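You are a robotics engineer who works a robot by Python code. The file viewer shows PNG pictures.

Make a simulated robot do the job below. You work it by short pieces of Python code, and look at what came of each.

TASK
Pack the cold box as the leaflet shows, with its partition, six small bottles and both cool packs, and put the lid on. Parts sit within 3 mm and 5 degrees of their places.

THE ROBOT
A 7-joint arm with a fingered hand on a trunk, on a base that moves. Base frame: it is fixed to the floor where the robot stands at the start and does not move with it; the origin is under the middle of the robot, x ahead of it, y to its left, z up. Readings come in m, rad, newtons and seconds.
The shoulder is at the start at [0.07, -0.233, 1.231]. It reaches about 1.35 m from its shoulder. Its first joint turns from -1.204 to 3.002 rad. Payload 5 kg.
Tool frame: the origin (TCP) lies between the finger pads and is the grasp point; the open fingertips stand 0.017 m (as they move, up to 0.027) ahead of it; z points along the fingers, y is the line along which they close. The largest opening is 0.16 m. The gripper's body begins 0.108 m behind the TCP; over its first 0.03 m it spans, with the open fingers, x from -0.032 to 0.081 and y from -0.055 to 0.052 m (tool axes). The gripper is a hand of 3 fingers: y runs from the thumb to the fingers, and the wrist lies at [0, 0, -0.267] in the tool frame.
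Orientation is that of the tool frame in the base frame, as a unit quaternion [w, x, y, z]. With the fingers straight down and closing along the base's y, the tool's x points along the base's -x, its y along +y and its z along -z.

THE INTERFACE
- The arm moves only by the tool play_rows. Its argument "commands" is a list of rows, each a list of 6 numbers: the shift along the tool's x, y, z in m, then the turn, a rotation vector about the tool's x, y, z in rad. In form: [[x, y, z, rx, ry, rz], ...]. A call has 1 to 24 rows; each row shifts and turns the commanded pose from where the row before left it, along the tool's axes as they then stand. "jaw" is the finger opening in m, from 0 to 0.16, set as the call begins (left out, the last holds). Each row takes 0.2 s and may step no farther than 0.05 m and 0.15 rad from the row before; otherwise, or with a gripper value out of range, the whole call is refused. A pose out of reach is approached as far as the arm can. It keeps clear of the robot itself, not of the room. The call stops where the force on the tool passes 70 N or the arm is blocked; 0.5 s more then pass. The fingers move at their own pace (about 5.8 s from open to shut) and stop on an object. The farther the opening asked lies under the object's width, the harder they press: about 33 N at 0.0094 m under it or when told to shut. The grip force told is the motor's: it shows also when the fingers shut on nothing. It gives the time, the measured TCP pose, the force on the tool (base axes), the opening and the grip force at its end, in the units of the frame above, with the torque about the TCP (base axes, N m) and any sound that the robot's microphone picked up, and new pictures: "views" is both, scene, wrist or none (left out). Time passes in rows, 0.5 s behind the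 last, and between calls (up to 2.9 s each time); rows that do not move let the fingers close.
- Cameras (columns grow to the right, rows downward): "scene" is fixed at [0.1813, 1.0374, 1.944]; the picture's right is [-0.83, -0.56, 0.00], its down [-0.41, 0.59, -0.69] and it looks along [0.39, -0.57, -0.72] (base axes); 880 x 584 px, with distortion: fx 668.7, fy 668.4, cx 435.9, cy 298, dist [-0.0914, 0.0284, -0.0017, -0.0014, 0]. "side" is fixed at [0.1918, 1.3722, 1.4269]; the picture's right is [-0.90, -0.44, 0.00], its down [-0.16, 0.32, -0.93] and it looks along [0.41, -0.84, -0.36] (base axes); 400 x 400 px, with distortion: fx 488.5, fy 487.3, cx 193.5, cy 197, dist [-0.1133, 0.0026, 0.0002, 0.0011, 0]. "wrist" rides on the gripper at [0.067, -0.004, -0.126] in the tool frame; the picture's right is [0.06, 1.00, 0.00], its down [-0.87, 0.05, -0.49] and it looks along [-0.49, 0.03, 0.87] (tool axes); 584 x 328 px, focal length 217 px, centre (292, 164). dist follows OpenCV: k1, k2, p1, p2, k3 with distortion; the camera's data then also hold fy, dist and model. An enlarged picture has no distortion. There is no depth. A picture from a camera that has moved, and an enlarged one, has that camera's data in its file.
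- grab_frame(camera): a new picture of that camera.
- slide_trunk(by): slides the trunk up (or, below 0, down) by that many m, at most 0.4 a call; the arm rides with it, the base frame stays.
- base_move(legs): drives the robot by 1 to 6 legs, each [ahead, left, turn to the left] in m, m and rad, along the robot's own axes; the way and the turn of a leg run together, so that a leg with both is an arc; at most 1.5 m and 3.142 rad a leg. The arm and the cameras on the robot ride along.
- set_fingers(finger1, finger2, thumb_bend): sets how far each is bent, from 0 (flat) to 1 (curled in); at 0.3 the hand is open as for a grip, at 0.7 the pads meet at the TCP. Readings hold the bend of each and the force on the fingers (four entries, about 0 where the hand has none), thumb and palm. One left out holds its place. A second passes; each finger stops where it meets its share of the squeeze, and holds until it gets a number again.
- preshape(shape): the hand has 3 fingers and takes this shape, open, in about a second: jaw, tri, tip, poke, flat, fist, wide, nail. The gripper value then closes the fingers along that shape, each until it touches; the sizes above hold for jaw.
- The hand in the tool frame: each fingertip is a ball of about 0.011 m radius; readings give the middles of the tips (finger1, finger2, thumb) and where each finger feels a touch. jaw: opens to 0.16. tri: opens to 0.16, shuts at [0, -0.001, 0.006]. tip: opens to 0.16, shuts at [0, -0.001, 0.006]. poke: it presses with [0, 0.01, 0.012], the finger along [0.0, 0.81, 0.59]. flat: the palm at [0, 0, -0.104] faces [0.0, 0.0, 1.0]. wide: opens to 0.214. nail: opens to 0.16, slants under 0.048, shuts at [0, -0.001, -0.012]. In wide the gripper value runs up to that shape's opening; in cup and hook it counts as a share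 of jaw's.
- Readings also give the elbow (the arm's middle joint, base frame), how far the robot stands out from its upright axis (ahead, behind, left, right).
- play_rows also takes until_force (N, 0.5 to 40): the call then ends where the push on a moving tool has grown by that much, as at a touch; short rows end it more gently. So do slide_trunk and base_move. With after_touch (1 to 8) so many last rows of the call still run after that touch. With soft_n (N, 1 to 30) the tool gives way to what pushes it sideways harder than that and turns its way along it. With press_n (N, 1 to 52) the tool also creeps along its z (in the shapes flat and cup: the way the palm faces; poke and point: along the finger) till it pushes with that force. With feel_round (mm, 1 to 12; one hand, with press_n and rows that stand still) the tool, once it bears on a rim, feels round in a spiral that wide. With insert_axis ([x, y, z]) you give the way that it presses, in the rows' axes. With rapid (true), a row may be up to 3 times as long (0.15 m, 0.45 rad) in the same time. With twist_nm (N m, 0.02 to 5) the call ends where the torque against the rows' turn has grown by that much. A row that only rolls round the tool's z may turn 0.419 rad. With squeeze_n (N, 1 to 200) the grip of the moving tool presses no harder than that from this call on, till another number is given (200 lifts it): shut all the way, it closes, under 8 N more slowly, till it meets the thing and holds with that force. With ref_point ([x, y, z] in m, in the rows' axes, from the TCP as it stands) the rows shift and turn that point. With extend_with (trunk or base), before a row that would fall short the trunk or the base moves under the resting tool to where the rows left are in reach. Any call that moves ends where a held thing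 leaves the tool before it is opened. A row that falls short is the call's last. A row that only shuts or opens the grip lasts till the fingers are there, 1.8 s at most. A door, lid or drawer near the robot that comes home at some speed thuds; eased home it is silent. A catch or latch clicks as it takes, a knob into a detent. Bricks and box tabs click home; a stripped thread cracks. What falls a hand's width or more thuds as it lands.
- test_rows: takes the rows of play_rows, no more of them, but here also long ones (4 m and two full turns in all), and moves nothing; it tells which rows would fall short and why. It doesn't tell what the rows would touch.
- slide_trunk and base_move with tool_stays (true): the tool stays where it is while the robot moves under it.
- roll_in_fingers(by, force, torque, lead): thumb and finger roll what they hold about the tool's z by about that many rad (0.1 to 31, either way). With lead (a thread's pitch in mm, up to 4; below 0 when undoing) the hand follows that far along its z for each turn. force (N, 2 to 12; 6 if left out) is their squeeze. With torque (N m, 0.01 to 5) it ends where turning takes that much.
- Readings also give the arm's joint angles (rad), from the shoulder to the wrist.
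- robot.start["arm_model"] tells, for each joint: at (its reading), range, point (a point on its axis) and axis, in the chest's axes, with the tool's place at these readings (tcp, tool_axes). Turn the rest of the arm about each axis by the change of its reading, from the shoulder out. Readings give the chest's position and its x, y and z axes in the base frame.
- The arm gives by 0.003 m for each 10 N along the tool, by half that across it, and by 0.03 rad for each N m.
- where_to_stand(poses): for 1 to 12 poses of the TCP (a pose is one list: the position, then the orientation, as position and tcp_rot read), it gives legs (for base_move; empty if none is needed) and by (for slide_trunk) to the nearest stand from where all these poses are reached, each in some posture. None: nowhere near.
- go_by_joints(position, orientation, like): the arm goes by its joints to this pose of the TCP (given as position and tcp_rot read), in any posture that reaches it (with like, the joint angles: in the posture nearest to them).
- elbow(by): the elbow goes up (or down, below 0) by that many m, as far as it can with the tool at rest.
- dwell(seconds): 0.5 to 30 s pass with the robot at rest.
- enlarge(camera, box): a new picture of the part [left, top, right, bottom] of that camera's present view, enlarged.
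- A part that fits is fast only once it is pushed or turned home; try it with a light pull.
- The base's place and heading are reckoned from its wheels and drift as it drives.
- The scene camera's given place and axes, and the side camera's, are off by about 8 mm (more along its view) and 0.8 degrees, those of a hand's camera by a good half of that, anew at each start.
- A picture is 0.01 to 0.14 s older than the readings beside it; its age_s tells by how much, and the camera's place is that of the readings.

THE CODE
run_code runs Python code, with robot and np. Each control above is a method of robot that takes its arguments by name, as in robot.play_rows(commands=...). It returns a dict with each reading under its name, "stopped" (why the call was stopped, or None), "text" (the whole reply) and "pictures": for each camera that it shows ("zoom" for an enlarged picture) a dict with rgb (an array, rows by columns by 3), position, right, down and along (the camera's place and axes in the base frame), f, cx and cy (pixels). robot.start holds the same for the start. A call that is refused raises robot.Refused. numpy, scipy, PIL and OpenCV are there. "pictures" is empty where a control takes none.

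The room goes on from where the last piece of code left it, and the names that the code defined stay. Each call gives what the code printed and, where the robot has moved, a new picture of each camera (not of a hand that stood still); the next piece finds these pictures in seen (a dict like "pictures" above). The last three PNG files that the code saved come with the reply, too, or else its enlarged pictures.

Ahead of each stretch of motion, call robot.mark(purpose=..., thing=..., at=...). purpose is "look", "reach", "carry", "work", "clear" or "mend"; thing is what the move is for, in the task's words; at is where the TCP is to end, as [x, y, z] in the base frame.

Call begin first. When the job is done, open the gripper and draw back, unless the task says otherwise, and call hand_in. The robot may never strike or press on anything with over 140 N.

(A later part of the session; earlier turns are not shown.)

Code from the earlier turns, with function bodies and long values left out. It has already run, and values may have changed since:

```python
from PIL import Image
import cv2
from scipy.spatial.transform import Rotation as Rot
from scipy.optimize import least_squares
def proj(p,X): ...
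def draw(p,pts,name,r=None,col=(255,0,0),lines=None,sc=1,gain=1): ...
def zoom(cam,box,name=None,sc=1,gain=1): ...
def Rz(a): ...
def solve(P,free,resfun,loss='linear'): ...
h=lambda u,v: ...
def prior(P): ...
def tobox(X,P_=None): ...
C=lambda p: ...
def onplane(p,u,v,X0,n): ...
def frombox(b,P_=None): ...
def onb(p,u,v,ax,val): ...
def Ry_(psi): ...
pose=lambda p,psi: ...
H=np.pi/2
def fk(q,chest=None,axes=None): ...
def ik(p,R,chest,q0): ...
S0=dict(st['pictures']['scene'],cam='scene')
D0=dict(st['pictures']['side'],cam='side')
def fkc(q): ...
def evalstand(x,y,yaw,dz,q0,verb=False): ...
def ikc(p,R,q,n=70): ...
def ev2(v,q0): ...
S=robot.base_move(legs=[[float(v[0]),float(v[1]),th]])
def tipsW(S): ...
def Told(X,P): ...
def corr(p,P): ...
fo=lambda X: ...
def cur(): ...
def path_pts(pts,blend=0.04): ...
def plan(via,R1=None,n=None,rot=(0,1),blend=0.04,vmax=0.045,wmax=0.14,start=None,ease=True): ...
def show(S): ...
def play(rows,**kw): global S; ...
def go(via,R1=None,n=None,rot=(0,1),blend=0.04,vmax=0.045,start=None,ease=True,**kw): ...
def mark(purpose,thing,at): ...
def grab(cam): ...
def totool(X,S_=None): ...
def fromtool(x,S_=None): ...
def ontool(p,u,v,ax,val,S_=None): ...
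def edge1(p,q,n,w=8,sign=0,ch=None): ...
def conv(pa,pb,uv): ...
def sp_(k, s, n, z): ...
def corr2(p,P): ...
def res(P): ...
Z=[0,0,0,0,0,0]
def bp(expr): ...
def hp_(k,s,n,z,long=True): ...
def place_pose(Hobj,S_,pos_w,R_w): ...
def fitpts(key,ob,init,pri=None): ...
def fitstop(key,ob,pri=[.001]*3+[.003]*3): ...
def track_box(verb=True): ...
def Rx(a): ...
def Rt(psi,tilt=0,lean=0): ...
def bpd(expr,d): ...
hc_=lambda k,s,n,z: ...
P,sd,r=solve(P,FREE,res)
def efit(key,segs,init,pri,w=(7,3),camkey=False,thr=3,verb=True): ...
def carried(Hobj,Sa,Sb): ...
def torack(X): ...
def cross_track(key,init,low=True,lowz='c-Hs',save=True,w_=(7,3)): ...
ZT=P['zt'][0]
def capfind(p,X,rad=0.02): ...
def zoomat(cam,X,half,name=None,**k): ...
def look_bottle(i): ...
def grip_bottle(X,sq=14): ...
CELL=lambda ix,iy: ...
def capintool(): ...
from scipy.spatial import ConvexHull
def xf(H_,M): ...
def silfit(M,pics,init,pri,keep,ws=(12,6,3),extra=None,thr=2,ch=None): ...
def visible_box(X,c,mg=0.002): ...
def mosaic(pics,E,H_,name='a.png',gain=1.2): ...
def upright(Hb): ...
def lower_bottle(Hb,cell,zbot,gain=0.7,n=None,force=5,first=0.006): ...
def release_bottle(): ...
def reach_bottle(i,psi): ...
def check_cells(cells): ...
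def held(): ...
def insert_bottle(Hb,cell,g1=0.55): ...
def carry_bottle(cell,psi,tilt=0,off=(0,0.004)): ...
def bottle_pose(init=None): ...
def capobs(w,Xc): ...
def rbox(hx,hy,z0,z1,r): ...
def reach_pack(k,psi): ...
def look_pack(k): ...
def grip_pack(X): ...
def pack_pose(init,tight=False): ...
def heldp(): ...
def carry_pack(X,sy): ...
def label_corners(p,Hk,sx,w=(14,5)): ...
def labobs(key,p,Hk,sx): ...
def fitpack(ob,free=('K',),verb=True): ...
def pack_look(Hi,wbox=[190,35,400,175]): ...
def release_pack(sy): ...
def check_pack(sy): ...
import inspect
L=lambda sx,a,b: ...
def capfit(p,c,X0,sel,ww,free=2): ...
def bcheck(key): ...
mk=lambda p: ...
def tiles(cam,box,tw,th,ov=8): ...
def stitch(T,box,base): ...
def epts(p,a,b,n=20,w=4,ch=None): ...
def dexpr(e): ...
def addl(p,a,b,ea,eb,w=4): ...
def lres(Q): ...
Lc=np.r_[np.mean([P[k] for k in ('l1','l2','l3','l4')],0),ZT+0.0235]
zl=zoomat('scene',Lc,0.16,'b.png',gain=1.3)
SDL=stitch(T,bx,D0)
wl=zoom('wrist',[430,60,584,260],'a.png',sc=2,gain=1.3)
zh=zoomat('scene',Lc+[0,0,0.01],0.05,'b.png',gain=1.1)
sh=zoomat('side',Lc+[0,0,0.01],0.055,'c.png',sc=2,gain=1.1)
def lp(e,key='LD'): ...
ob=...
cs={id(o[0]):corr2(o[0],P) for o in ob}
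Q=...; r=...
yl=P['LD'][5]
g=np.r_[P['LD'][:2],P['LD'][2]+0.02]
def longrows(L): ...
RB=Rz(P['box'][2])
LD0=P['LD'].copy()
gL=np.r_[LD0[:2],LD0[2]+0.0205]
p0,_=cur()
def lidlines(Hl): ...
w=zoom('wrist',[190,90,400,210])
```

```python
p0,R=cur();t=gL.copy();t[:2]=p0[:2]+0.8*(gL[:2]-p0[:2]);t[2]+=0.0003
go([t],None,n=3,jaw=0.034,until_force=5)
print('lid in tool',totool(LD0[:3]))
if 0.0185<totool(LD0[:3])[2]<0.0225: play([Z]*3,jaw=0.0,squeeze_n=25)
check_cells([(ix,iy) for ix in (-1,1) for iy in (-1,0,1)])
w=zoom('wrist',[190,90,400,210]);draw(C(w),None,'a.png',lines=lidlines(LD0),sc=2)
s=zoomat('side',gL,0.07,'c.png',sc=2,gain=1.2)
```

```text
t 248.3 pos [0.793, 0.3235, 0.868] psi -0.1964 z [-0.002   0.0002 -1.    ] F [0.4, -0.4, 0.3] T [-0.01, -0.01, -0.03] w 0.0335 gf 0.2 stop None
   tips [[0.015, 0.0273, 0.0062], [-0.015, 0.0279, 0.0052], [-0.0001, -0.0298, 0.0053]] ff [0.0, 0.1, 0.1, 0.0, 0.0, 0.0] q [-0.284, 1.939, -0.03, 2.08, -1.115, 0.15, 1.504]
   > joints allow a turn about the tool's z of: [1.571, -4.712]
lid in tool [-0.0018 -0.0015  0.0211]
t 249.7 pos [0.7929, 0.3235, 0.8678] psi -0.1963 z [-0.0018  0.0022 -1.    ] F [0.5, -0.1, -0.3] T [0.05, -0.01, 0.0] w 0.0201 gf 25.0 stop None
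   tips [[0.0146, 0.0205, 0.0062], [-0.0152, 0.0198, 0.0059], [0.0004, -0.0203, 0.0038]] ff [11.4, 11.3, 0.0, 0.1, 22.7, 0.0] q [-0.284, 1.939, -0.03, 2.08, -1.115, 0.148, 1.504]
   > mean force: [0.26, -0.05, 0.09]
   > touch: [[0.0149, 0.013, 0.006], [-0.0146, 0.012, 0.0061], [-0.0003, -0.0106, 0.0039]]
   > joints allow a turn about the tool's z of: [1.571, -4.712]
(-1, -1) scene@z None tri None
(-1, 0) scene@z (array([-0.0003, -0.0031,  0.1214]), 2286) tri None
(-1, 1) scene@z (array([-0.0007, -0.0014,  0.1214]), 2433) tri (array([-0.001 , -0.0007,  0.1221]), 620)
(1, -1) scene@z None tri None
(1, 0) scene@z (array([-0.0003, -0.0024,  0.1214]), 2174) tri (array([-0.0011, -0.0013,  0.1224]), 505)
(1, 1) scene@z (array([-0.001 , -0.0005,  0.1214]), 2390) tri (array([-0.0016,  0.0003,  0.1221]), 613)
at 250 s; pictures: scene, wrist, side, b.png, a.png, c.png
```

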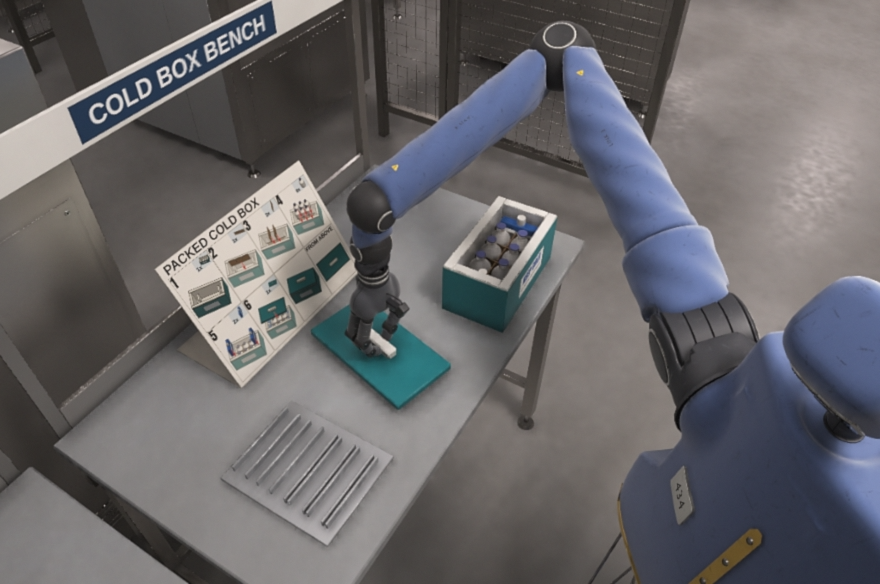

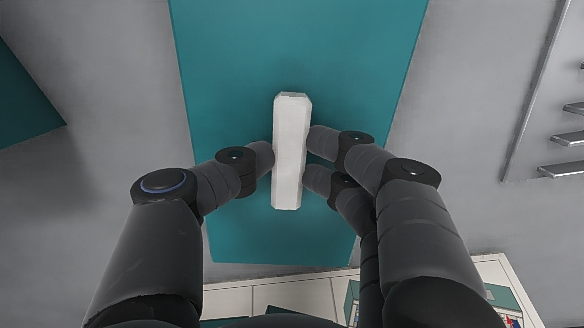

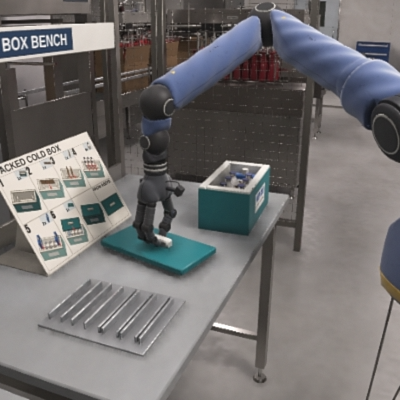

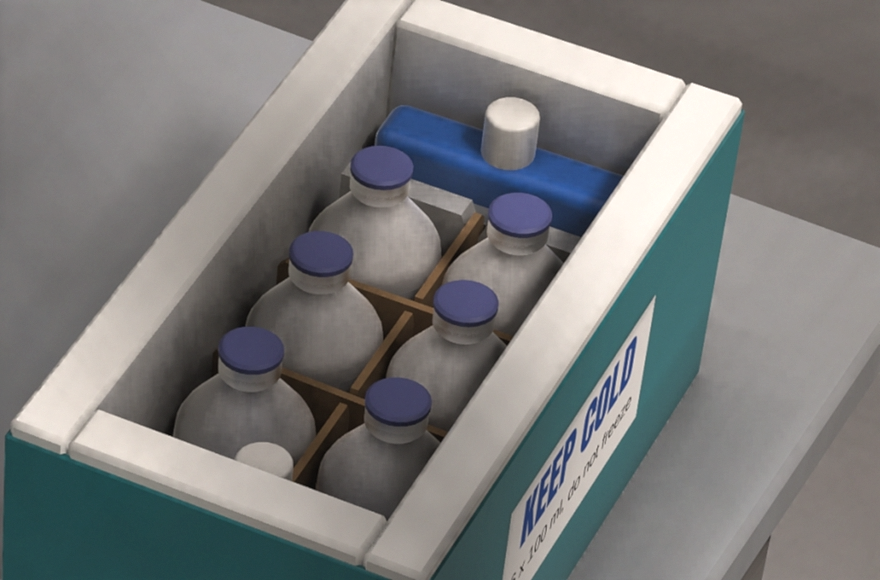

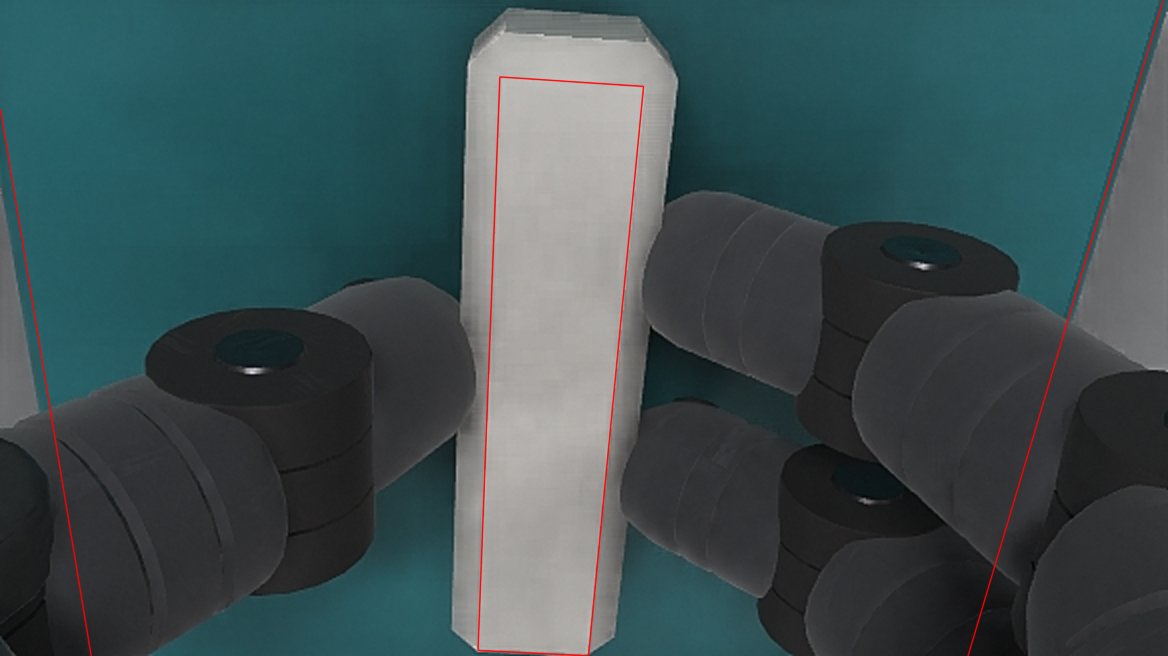

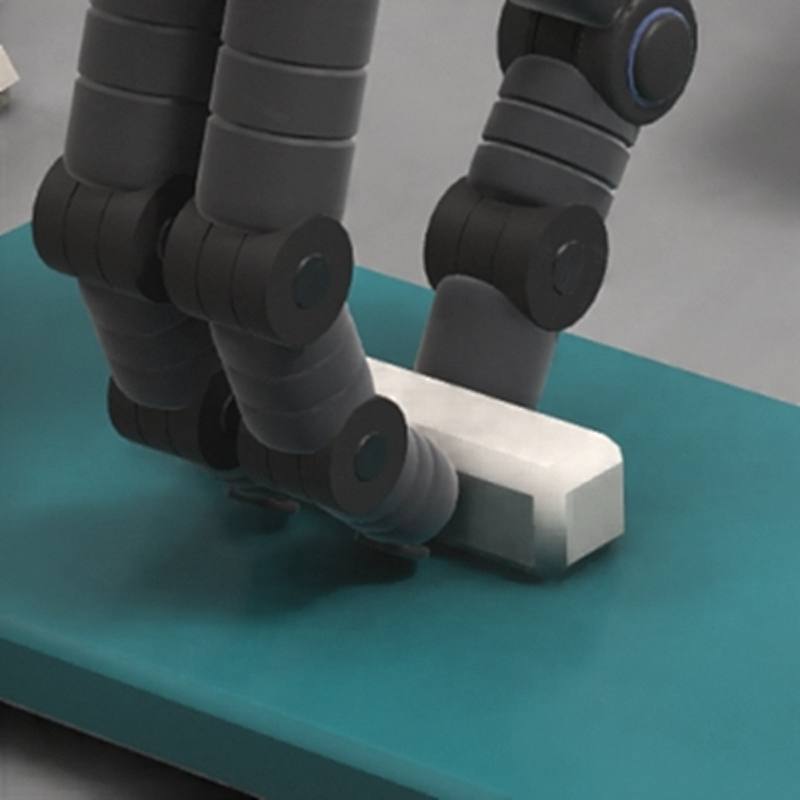

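```python
SL=S;HL=LD0.copy();p0,_=cur()
RLW=Rz(P['box'][2]-H)
t,R1=place_pose(HL,SL,frombox([0,0,0.173]),RLW)
rows=plan([np.r_[p0[:2],1.042],np.r_[t[:2],1.042],t],R1,rot=(0.3,0.92),blend=[0.08,0.025],vmax=0.036)
tr=robot.test_rows(commands=rows)['text'];print(len(rows),tr[:200])
if tr.startswith('every row'):
    mark('carry','lid',t-[0,0,0.0206])
    play(rows)
    Hi=carried(HL,SL,S);print(tobox(Hi[:3]))
    m=frombox([0,0,0.14])
    z=zoomat('scene',m,0.135);draw(C(z),None,'b.png',lines=lidlines(Hi),gain=1.3)
    s=zoomat('side',m,0.11);draw(C(s),None,'c.png',lines=lidlines(Hi),sc=2,gain=1.3)
```

```text
18 every row is in reach
fingertips at the last pose, as now bent (base frame): [[0.711, 0.005, 1.011], [0.714, -0.025, 1.01], [0.673, -0.014, 1.012]]
t 253.8 pos [0.6914, -0.0122, 1.015] psi -1.4873 z [ 0.  0. -1.] F [0.5, 0.0, -1.5] T [-0.01, 0.02, 0.03] w 0.02 gf 25.3 stop None
   tips [[0.0146, 0.0205, 0.0062], [-0.0152, 0.0198, 0.0059], [0.0004, -0.0203, 0.0038]] ff [11.5, 11.2, 0.0, 0.0, 22.7, 0.1] q [0.721, 2.342, -1.037, 2.1, -1.152, 0.391, 2.201]
   > touch: [[0.0153, 0.0125, 0.0064], [-0.0153, 0.0131, 0.0066], [-0.0004, -0.01, 0.0038]]
   > joints allow a turn about the tool's z of: [0.873, -5.236]
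[-0.003  -0.0001  0.1727]
at 254 s; pictures: scene, wrist, side, b.png, c.png
```

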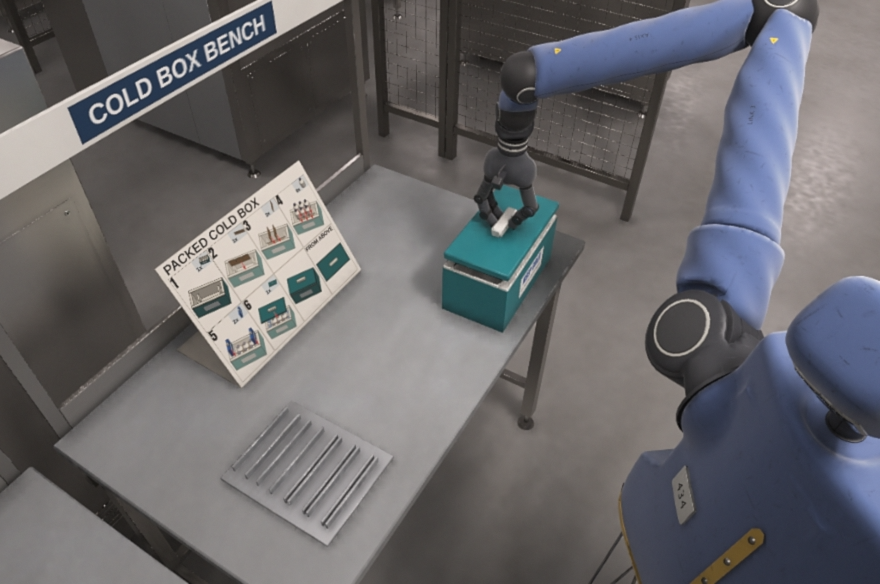

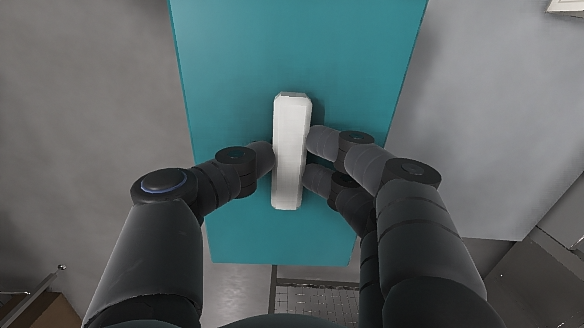

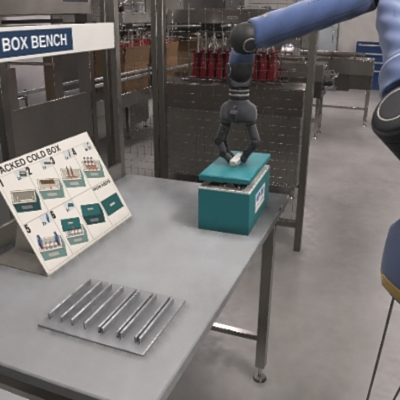

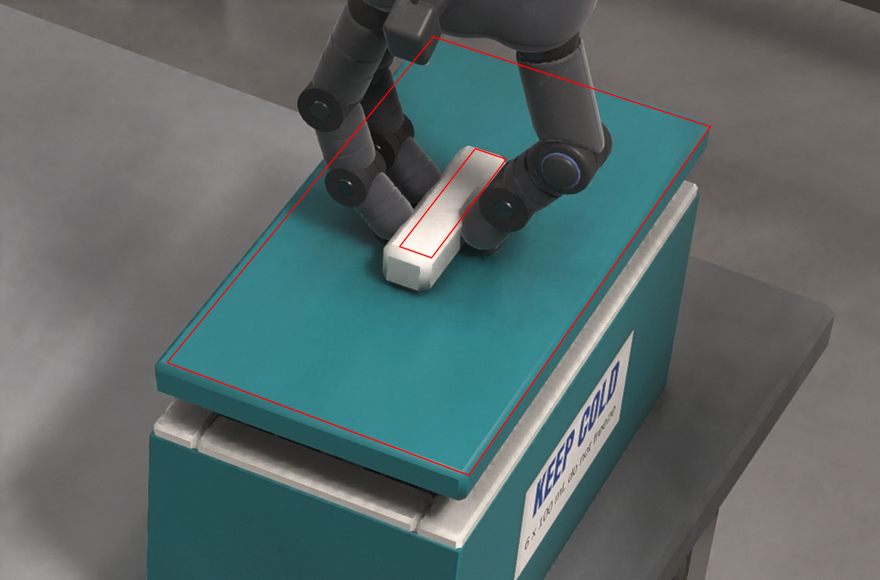

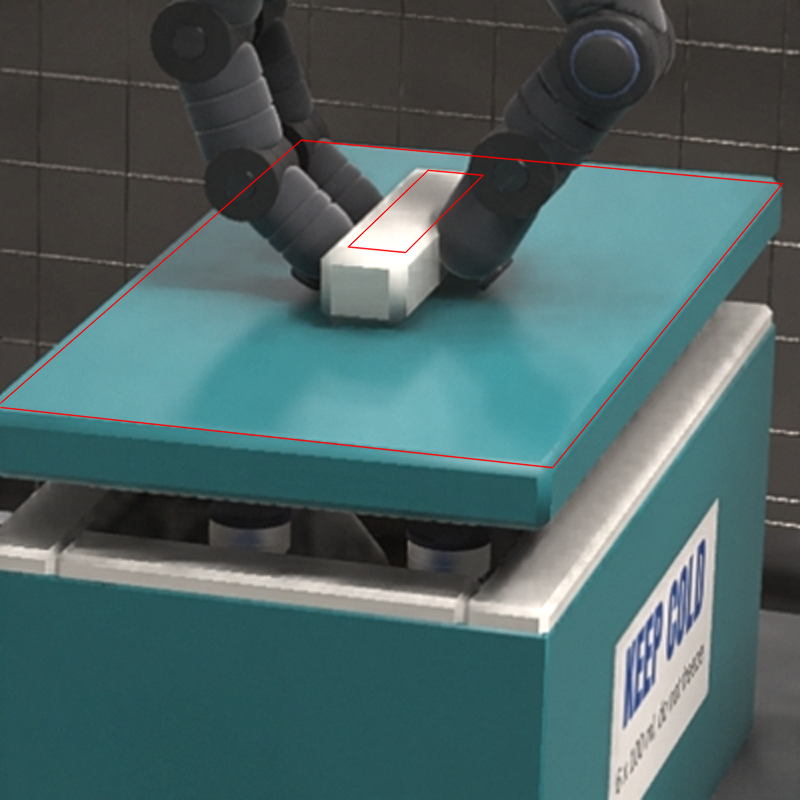

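```python
def cbox(a,b,z0,z1,k):
    return np.array([v for sx in (-1,1) for sy in (-1,1) for zz,sz in ((z0,1),(z1,-1)) for v in ([sx*a,sy*(b-k),zz+sz*k],[sx*(a-k),sy*b,zz+sz*k],[sx*(a-k),sy*(b-k),zz])])
hl,hw,hh,c_,A_,B_,T_,k_=P['ld'];LM=[cbox(A_,B_,-T_,0,k_),cbox(hl,hw,0,hh,c_)]
TE=[-1,0.5,0.5]
def lid_pose(init,hand=True,seated=False):
    bx=[435,178,565,305];z=stitch(tiles('scene',bx,130,86),bx,S0)
    bx=[192,145,278,205];s=stitch(tiles('side',bx,60,60),bx,D0)
    pics=[z,s];cs=[C(p) for p in pics];Hl=np.array(init,float)
    for ww in (14,7,4):
        E=[]
        for p,c in zip(pics,cs):
            L=[]
            for j,M in enumerate(LM):
                q=proj(c,xf(Hl,M));hv=ConvexHull(q).vertices;hv=np.r_[hv,hv[0]]
                for a,b in zip(hv[:-1],hv[1:]):
                    d=q[b]-q[a];ln=np.linalg.norm(d);d/=ln;n=np.array([d[1],-d[0]])
                    if ln<14: continue
                    for u in np.linspace(0,1,int(np.sqrt(ln))+2)[1:-1]:
                        m=M[a]*(1-u)+M[b]*u
                        if hand and j==0 and m[2]>-0.005 and m[0]>-0.0 and m[1]>-0.045: continue
                        if j==1 and (m[2]<0.005 or (hand and -0.03<m[0]<0.039)): continue
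                        e,mag=edge1(p,proj(c,xf(Hl,m))[0],n,ww,-1 if j==0 else 1,TE)
                        if e is not None and mag>3: L.append(np.r_[m,e,n])
            E.append(np.array(L))
        r=least_squares(lambda x:np.r_[np.concatenate([((proj(c,xf(x,L[:,:3]))-L[:,3:5])*L[:,5:]).sum(1)/0.7 for c,L in zip(cs,E)]),(x-init)/np.array([.003]*3+[.02]*3)],Hl,x_scale=.01,loss='cauchy',f_scale=max(1,ww/3));Hl=r.x
    for p,c,L,nm,sc in zip(pics,cs,E,('b.png','c.png'),(1,2)): draw(c,xf(Hl,L[:,:3]),nm,sc=sc,gain=1.3)
    print('lid top centre',tobox(Hl[:3]),'rot err (box axes)',RB.T@cv2.Rodrigues(cv2.Rodrigues(Hl[3:])[0]@Rz(P['box'][2]-H).T)[0][:,0],'med',np.median(abs(r.fun)).round(2),[len(L) for L in E]);return Hl
track_box();Hn=lid_pose(Hi)
```

```text
box [ 0.693  -0.0141  0.0855] moved [0.0011 0.0001 0.0005] n 7 rms 0.47
lid top centre [-0.      0.0007  0.1735] rot err (box axes) [-0.0054  0.0165 -0.0057] med 0.42 [79, 57]
at 254 s; pictures: b.png, c.png
```

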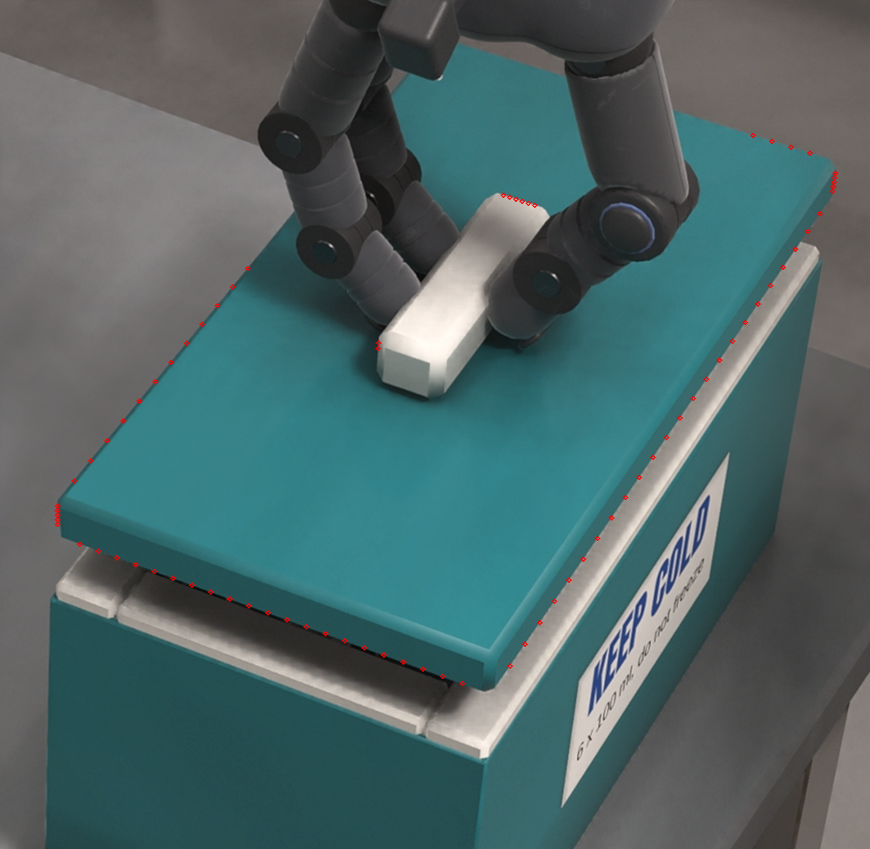

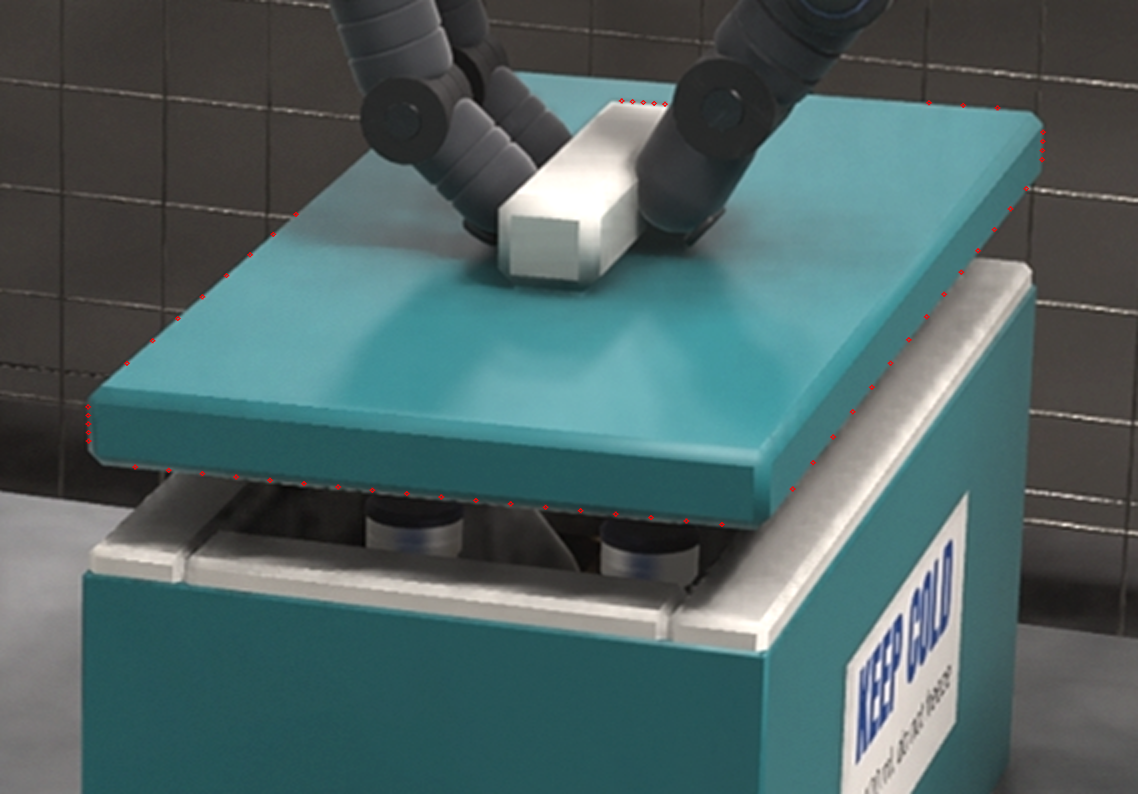

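```python
HL=Hn.copy();SL=S
pa,Ra=place_pose(HL,SL,frombox([0,0.0002,0.165]),RLW);pb=pa+[0,0,0.1515-0.165]
mark('carry','lid',pb)
play(plan([pa],Ra,n=2)+plan([pb],Ra,n=4,start=(pa,Ra),ease=False),until_force=6)
Hi=carried(HL,SL,S);print(tobox(Hi[:3]));track_box();Hn=lid_pose(Hi)
```

```text
t 255.4 pos [0.691, -0.0123, 0.9947] psi -1.4802 z [ 0.0182  0.0051 -0.9998] F [0.6, 0.3, 2.1] T [-0.03, 0.05, 0.01] w 0.0198 gf 25.1 stop None
   tips [[0.0152, 0.0209, 0.0057], [-0.0152, 0.0198, 0.0059], [0.0004, -0.0203, 0.0038]] ff [11.6, 11.6, 0.0, 0.0, 23.1, 0.0] q [0.744, 2.332, -1.082, 2.114, -1.117, 0.349, 2.203]
   > touch: [[0.0152, 0.0126, 0.0062], [-0.0147, 0.0132, 0.0062], [-0.0006, -0.0106, 0.0054]]
   > joints allow a turn about the tool's z of: [0.873, -5.236]
[-0.0001  0.0007  0.1532]
box [ 0.6931 -0.014   0.0861] moved [0.0011 0.0001 0.0011] n 5 rms 0.54
lid top centre [0.     0.0016 0.1542] rot err (box axes) [0.0015 0.0054 0.0014] med 0.54 [79, 57]
at 255 s; pictures: scene, wrist, side, b.png, c.png
```

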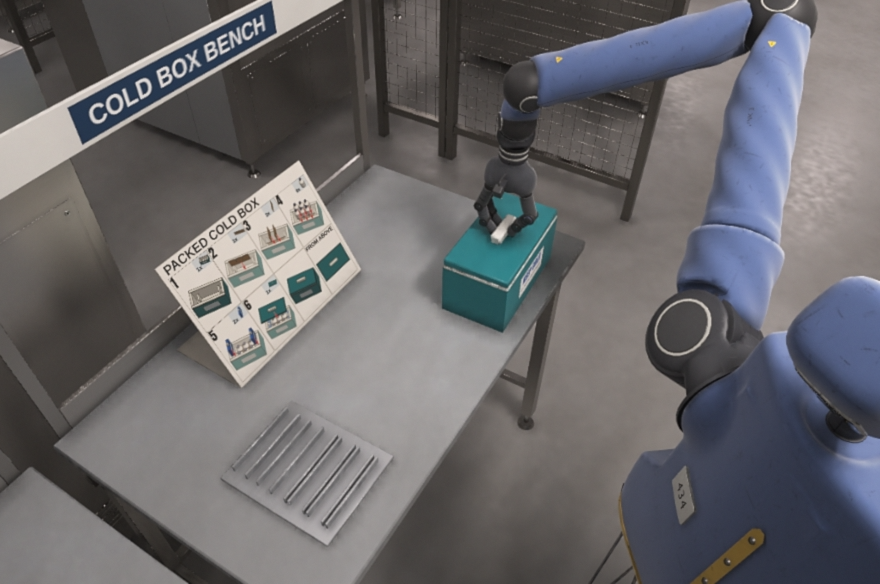

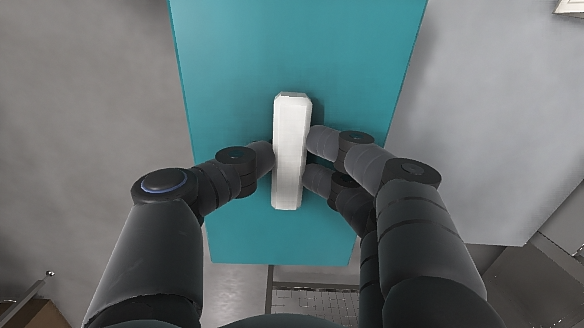

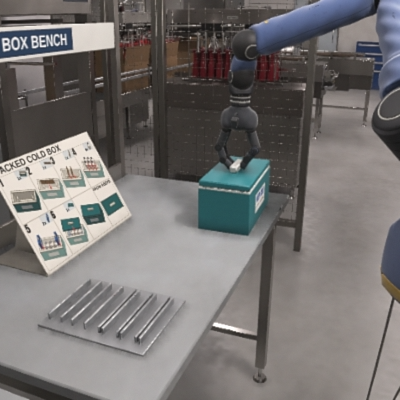

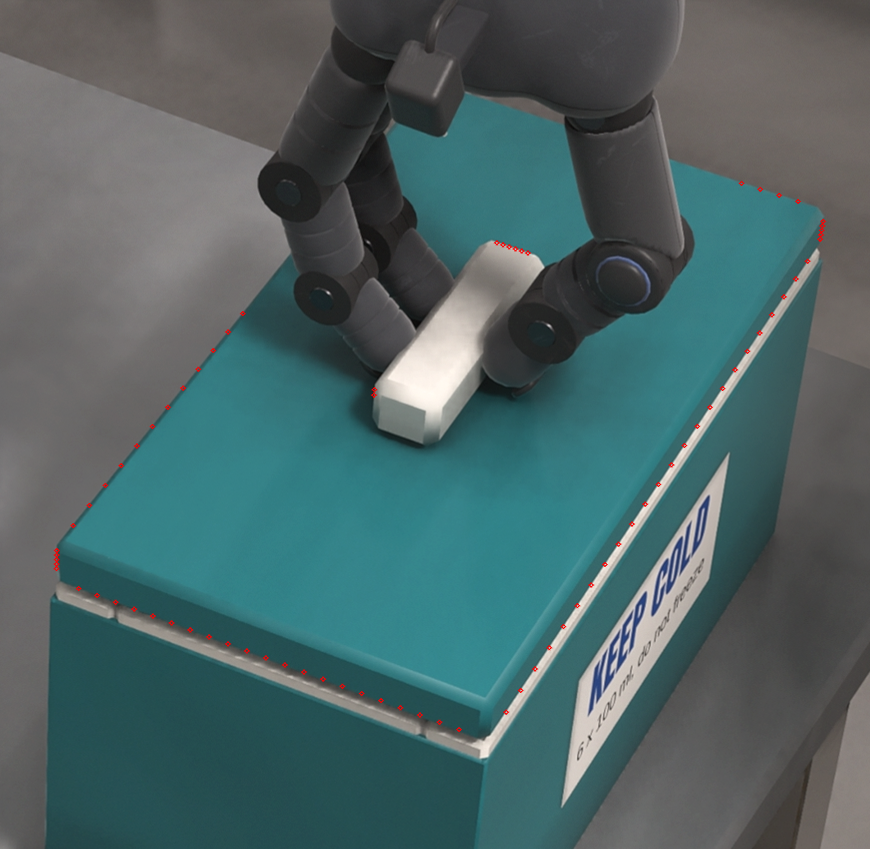

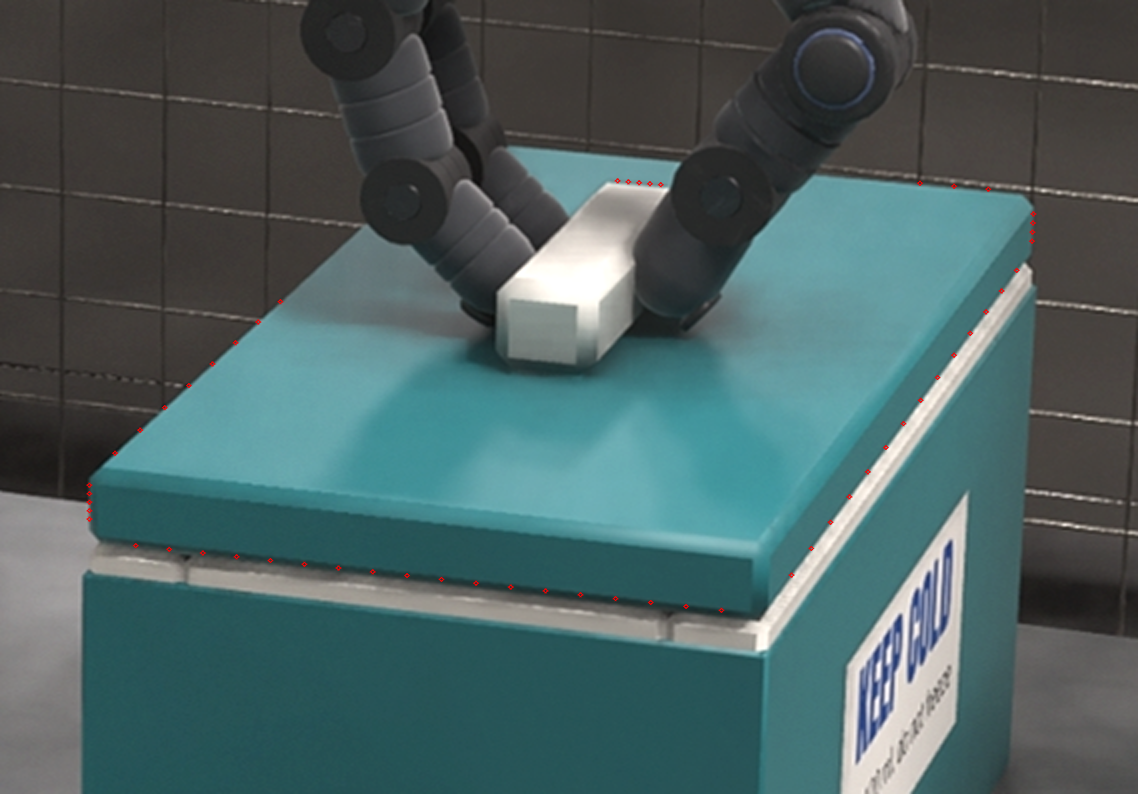

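```python
HL=Hn.copy();SL=S
mark('work','lid',cur()[0]-[0,0,0.002])
play([Z]*6,press_n=25)
Hi=carried(HL,SL,S);print(tobox(Hi[:3]));Hn=lid_pose(HL)
zoom('side',[195,175,260,205],'a.png',sc=2,gain=1.3);
```

```text
t 256.8 pos [0.6907, -0.0116, 0.9933] psi -1.4816 z [ 0.0238  0.0053 -0.9997] F [-1.4, 3.8, 21.7] T [0.01, 0.04, 0.02] w 0.021 gf 24.7 stop None
   tips [[0.0146, 0.0206, 0.0051], [-0.0146, 0.0215, 0.0062], [0.0005, -0.019, 0.0038]] ff [14.2, 14.3, 0.0, 0.1, 29.8, 0.0] q [0.745, 2.328, -1.089, 2.108, -1.112, 0.344, 2.199]
   > mean force: [-1.35, 1.12, 18.87]
   > touch: [[0.0147, 0.0125, 0.0053], [-0.0155, 0.0123, 0.0044], [-0.0005, -0.0111, 0.004]]
   > joints allow a turn about the tool's z of: [0.873, -5.236]
[-0.0001  0.0023  0.1528]
lid top centre [-0.0004  0.0013  0.1542] rot err (box axes) [0.0013 0.0054 0.0014] med 0.53 [79, 57]
at 257 s; pictures: scene, wrist, side, b.png, c.png, a.png
```

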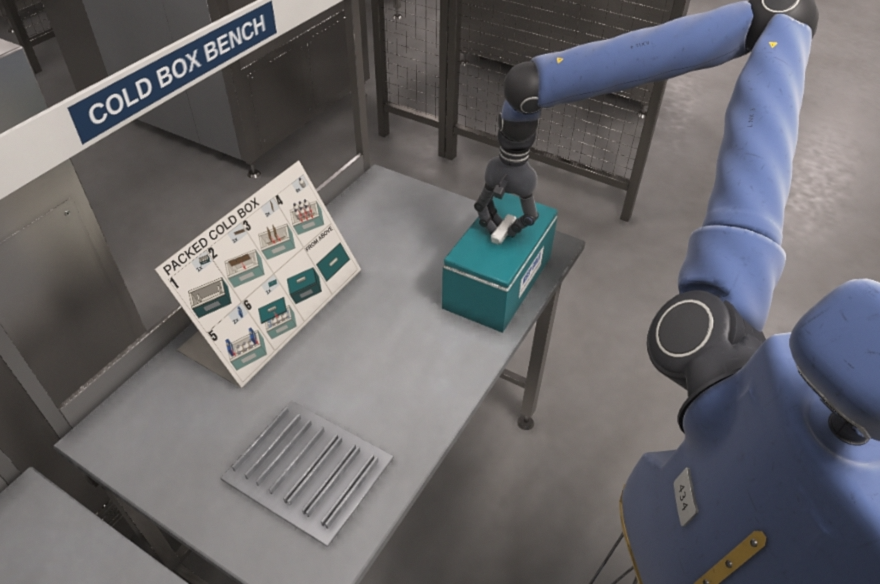

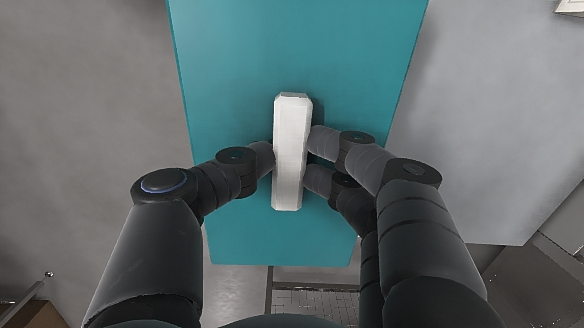

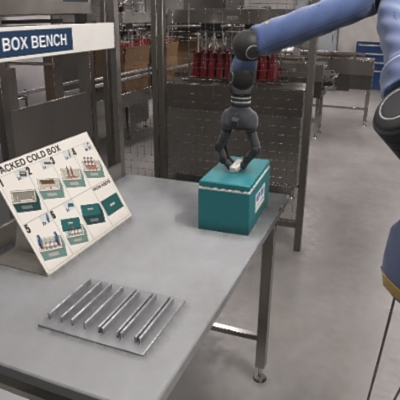

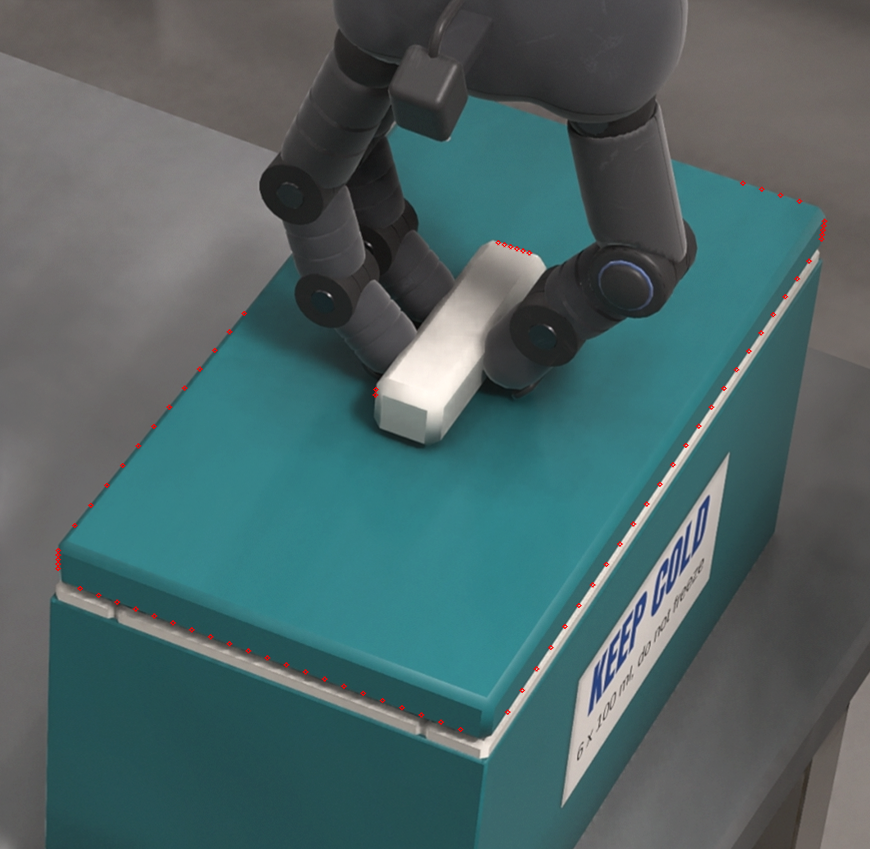

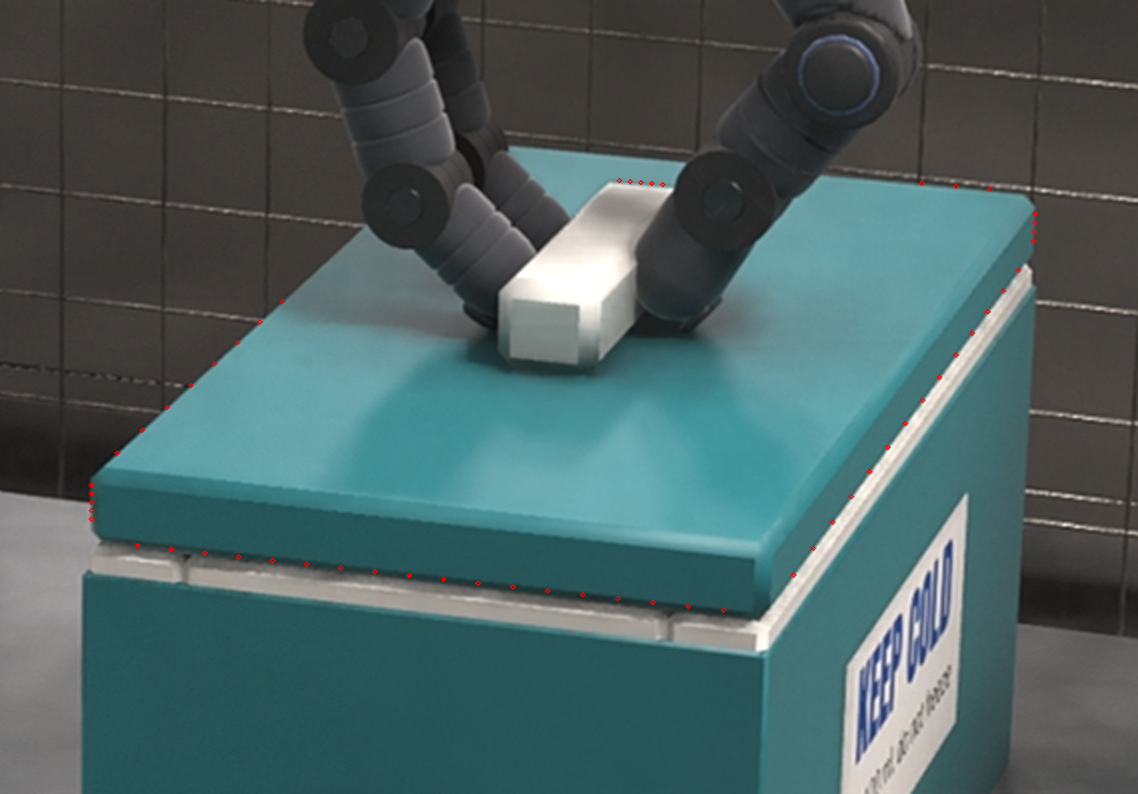

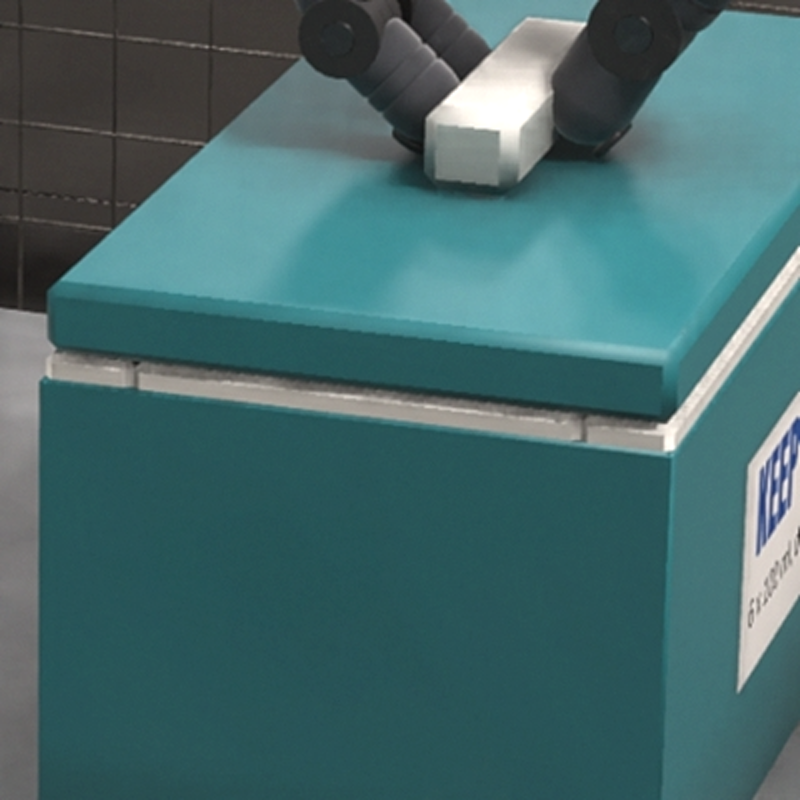

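```python
def crop(p,X,r,sc,gain=1.3,gam=1):
    q=proj(corr2(p,P),X)[0];A=np.array([[sc,0,r*sc-sc*q[0]],[0,sc,r*sc-sc*q[1]]])
    im=cv2.warpAffine(p['rgb'],A,(int(2*r*sc),int(2*r*sc)),flags=cv2.INTER_CUBIC);return np.clip(255*(im/255.*gain)**gam,0,255).astype(np.uint8)
bx=[192,145,278,205];SDN=stitch(tiles('side',bx,60,60),bx,D0)
ims=[crop(SDL,xf(LD0,[-A_,B_,-0.014]),40,6,gam=.6),crop(SDL,xf(LD0,[-A_,-B_,-0.014]),40,6,gam=.6),crop(SDL,xf(LD0,[A_,B_,-0.014]),40,6,gam=.6)]
im2=[crop(SDN,frombox(X),40,6,gain=1.1,gam=.7) for X in ([0.07,0.142,0.138],[-0.07,0.142,0.138],[-0.077,-0.142,0.138])]
Image.fromarray(np.vstack([np.hstack(ims),np.hstack(im2)])).save('a.png')
zoom('scene',[280,262,328,306],'b.png',gain=1.5);zoom('side',[50,205,90,245],'c.png',sc=2,gain=1.5);
```

```text
at 257 s; pictures: a.png, b.png, c.png
```

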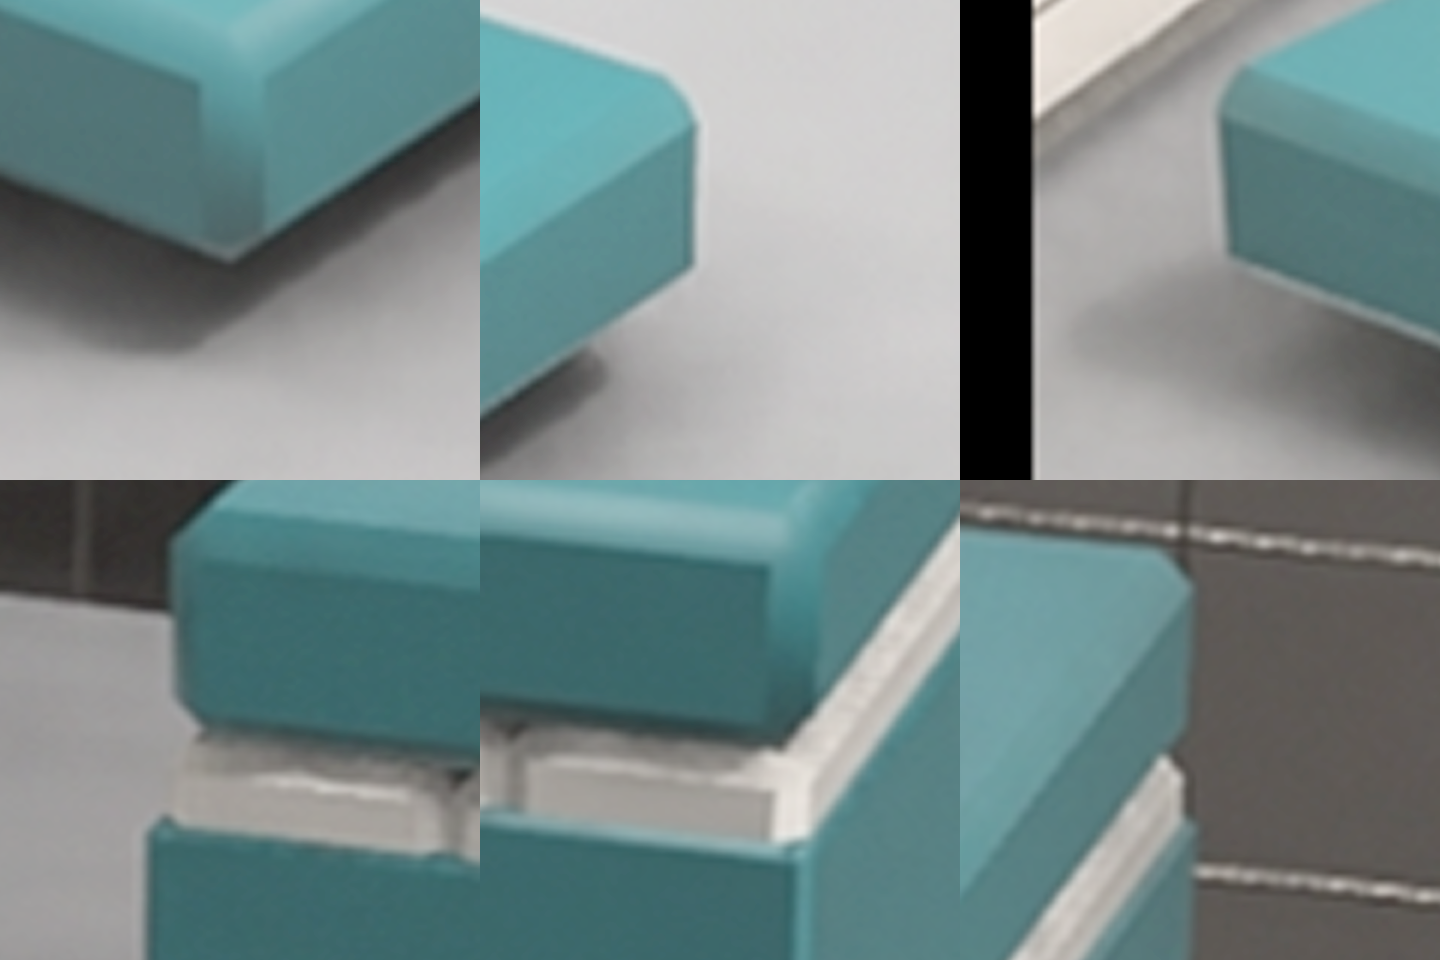

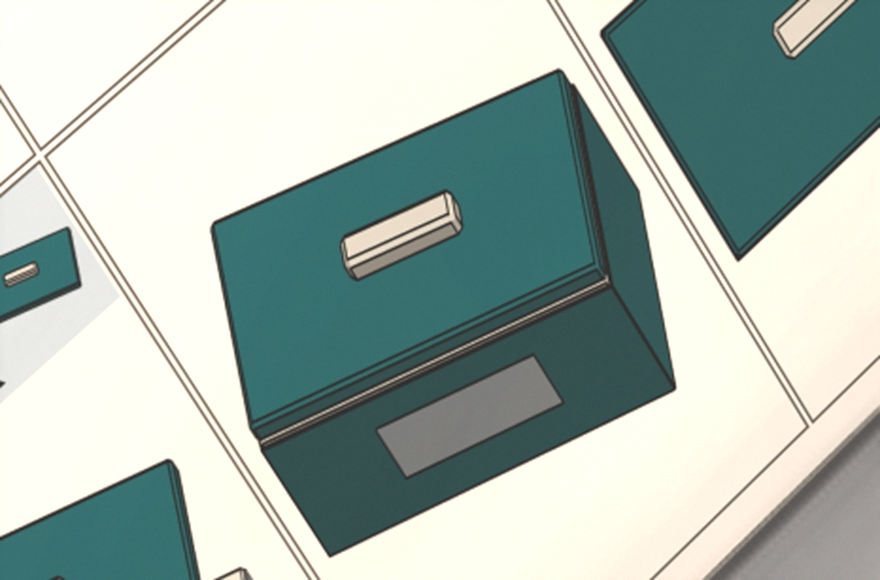

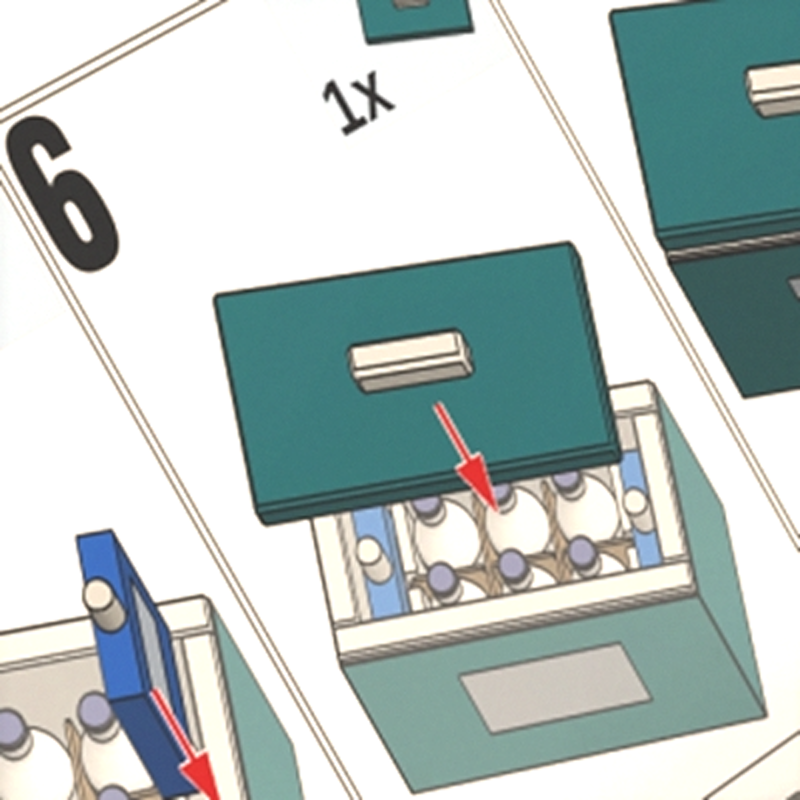

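```python
mark('work','lid',cur()[0]+[0,0,0.003])
play([[0,0,-0.004,0,0,0],[0,0,-0.004,0,0,0],[0,0,-0.0025,0,0,0],Z,Z])
Hi=carried(HL,SL,S);print(tobox(Hi[:3]));Hn=lid_pose(Hi)
```

```text
t 258.5 pos [0.6926, -0.0119, 0.996] psi -1.4816 z [ 0.0195  0.0065 -0.9998] F [-1.8, -1.5, -1.6] T [-0.02, 0.03, 0.01] w 0.0206 gf 24.9 stop None
   tips [[0.0155, 0.0203, 0.0063], [-0.0146, 0.0215, 0.0062], [0.0004, -0.0203, 0.0039]] ff [11.7, 11.7, 0.1, 0.0, 24.8, 0.1] q [0.742, 2.332, -1.079, 2.112, -1.119, 0.351, 2.204]
   > mean force: [-0.57, -0.2, -1.42]
   > touch: [[0.0153, 0.0132, 0.0062], [-0.0152, 0.0131, 0.0066], [0.0004, -0.0111, 0.0037]]
   > joints allow a turn about the tool's z of: [0.873, -5.236]
[0.0017 0.0019 0.1555]
lid top centre [0.0008 0.002  0.1553] rot err (box axes) [0.001 0.01  0.002] med 0.65 [77, 57]
at 259 s; pictures: scene, wrist, side, b.png, c.png
```

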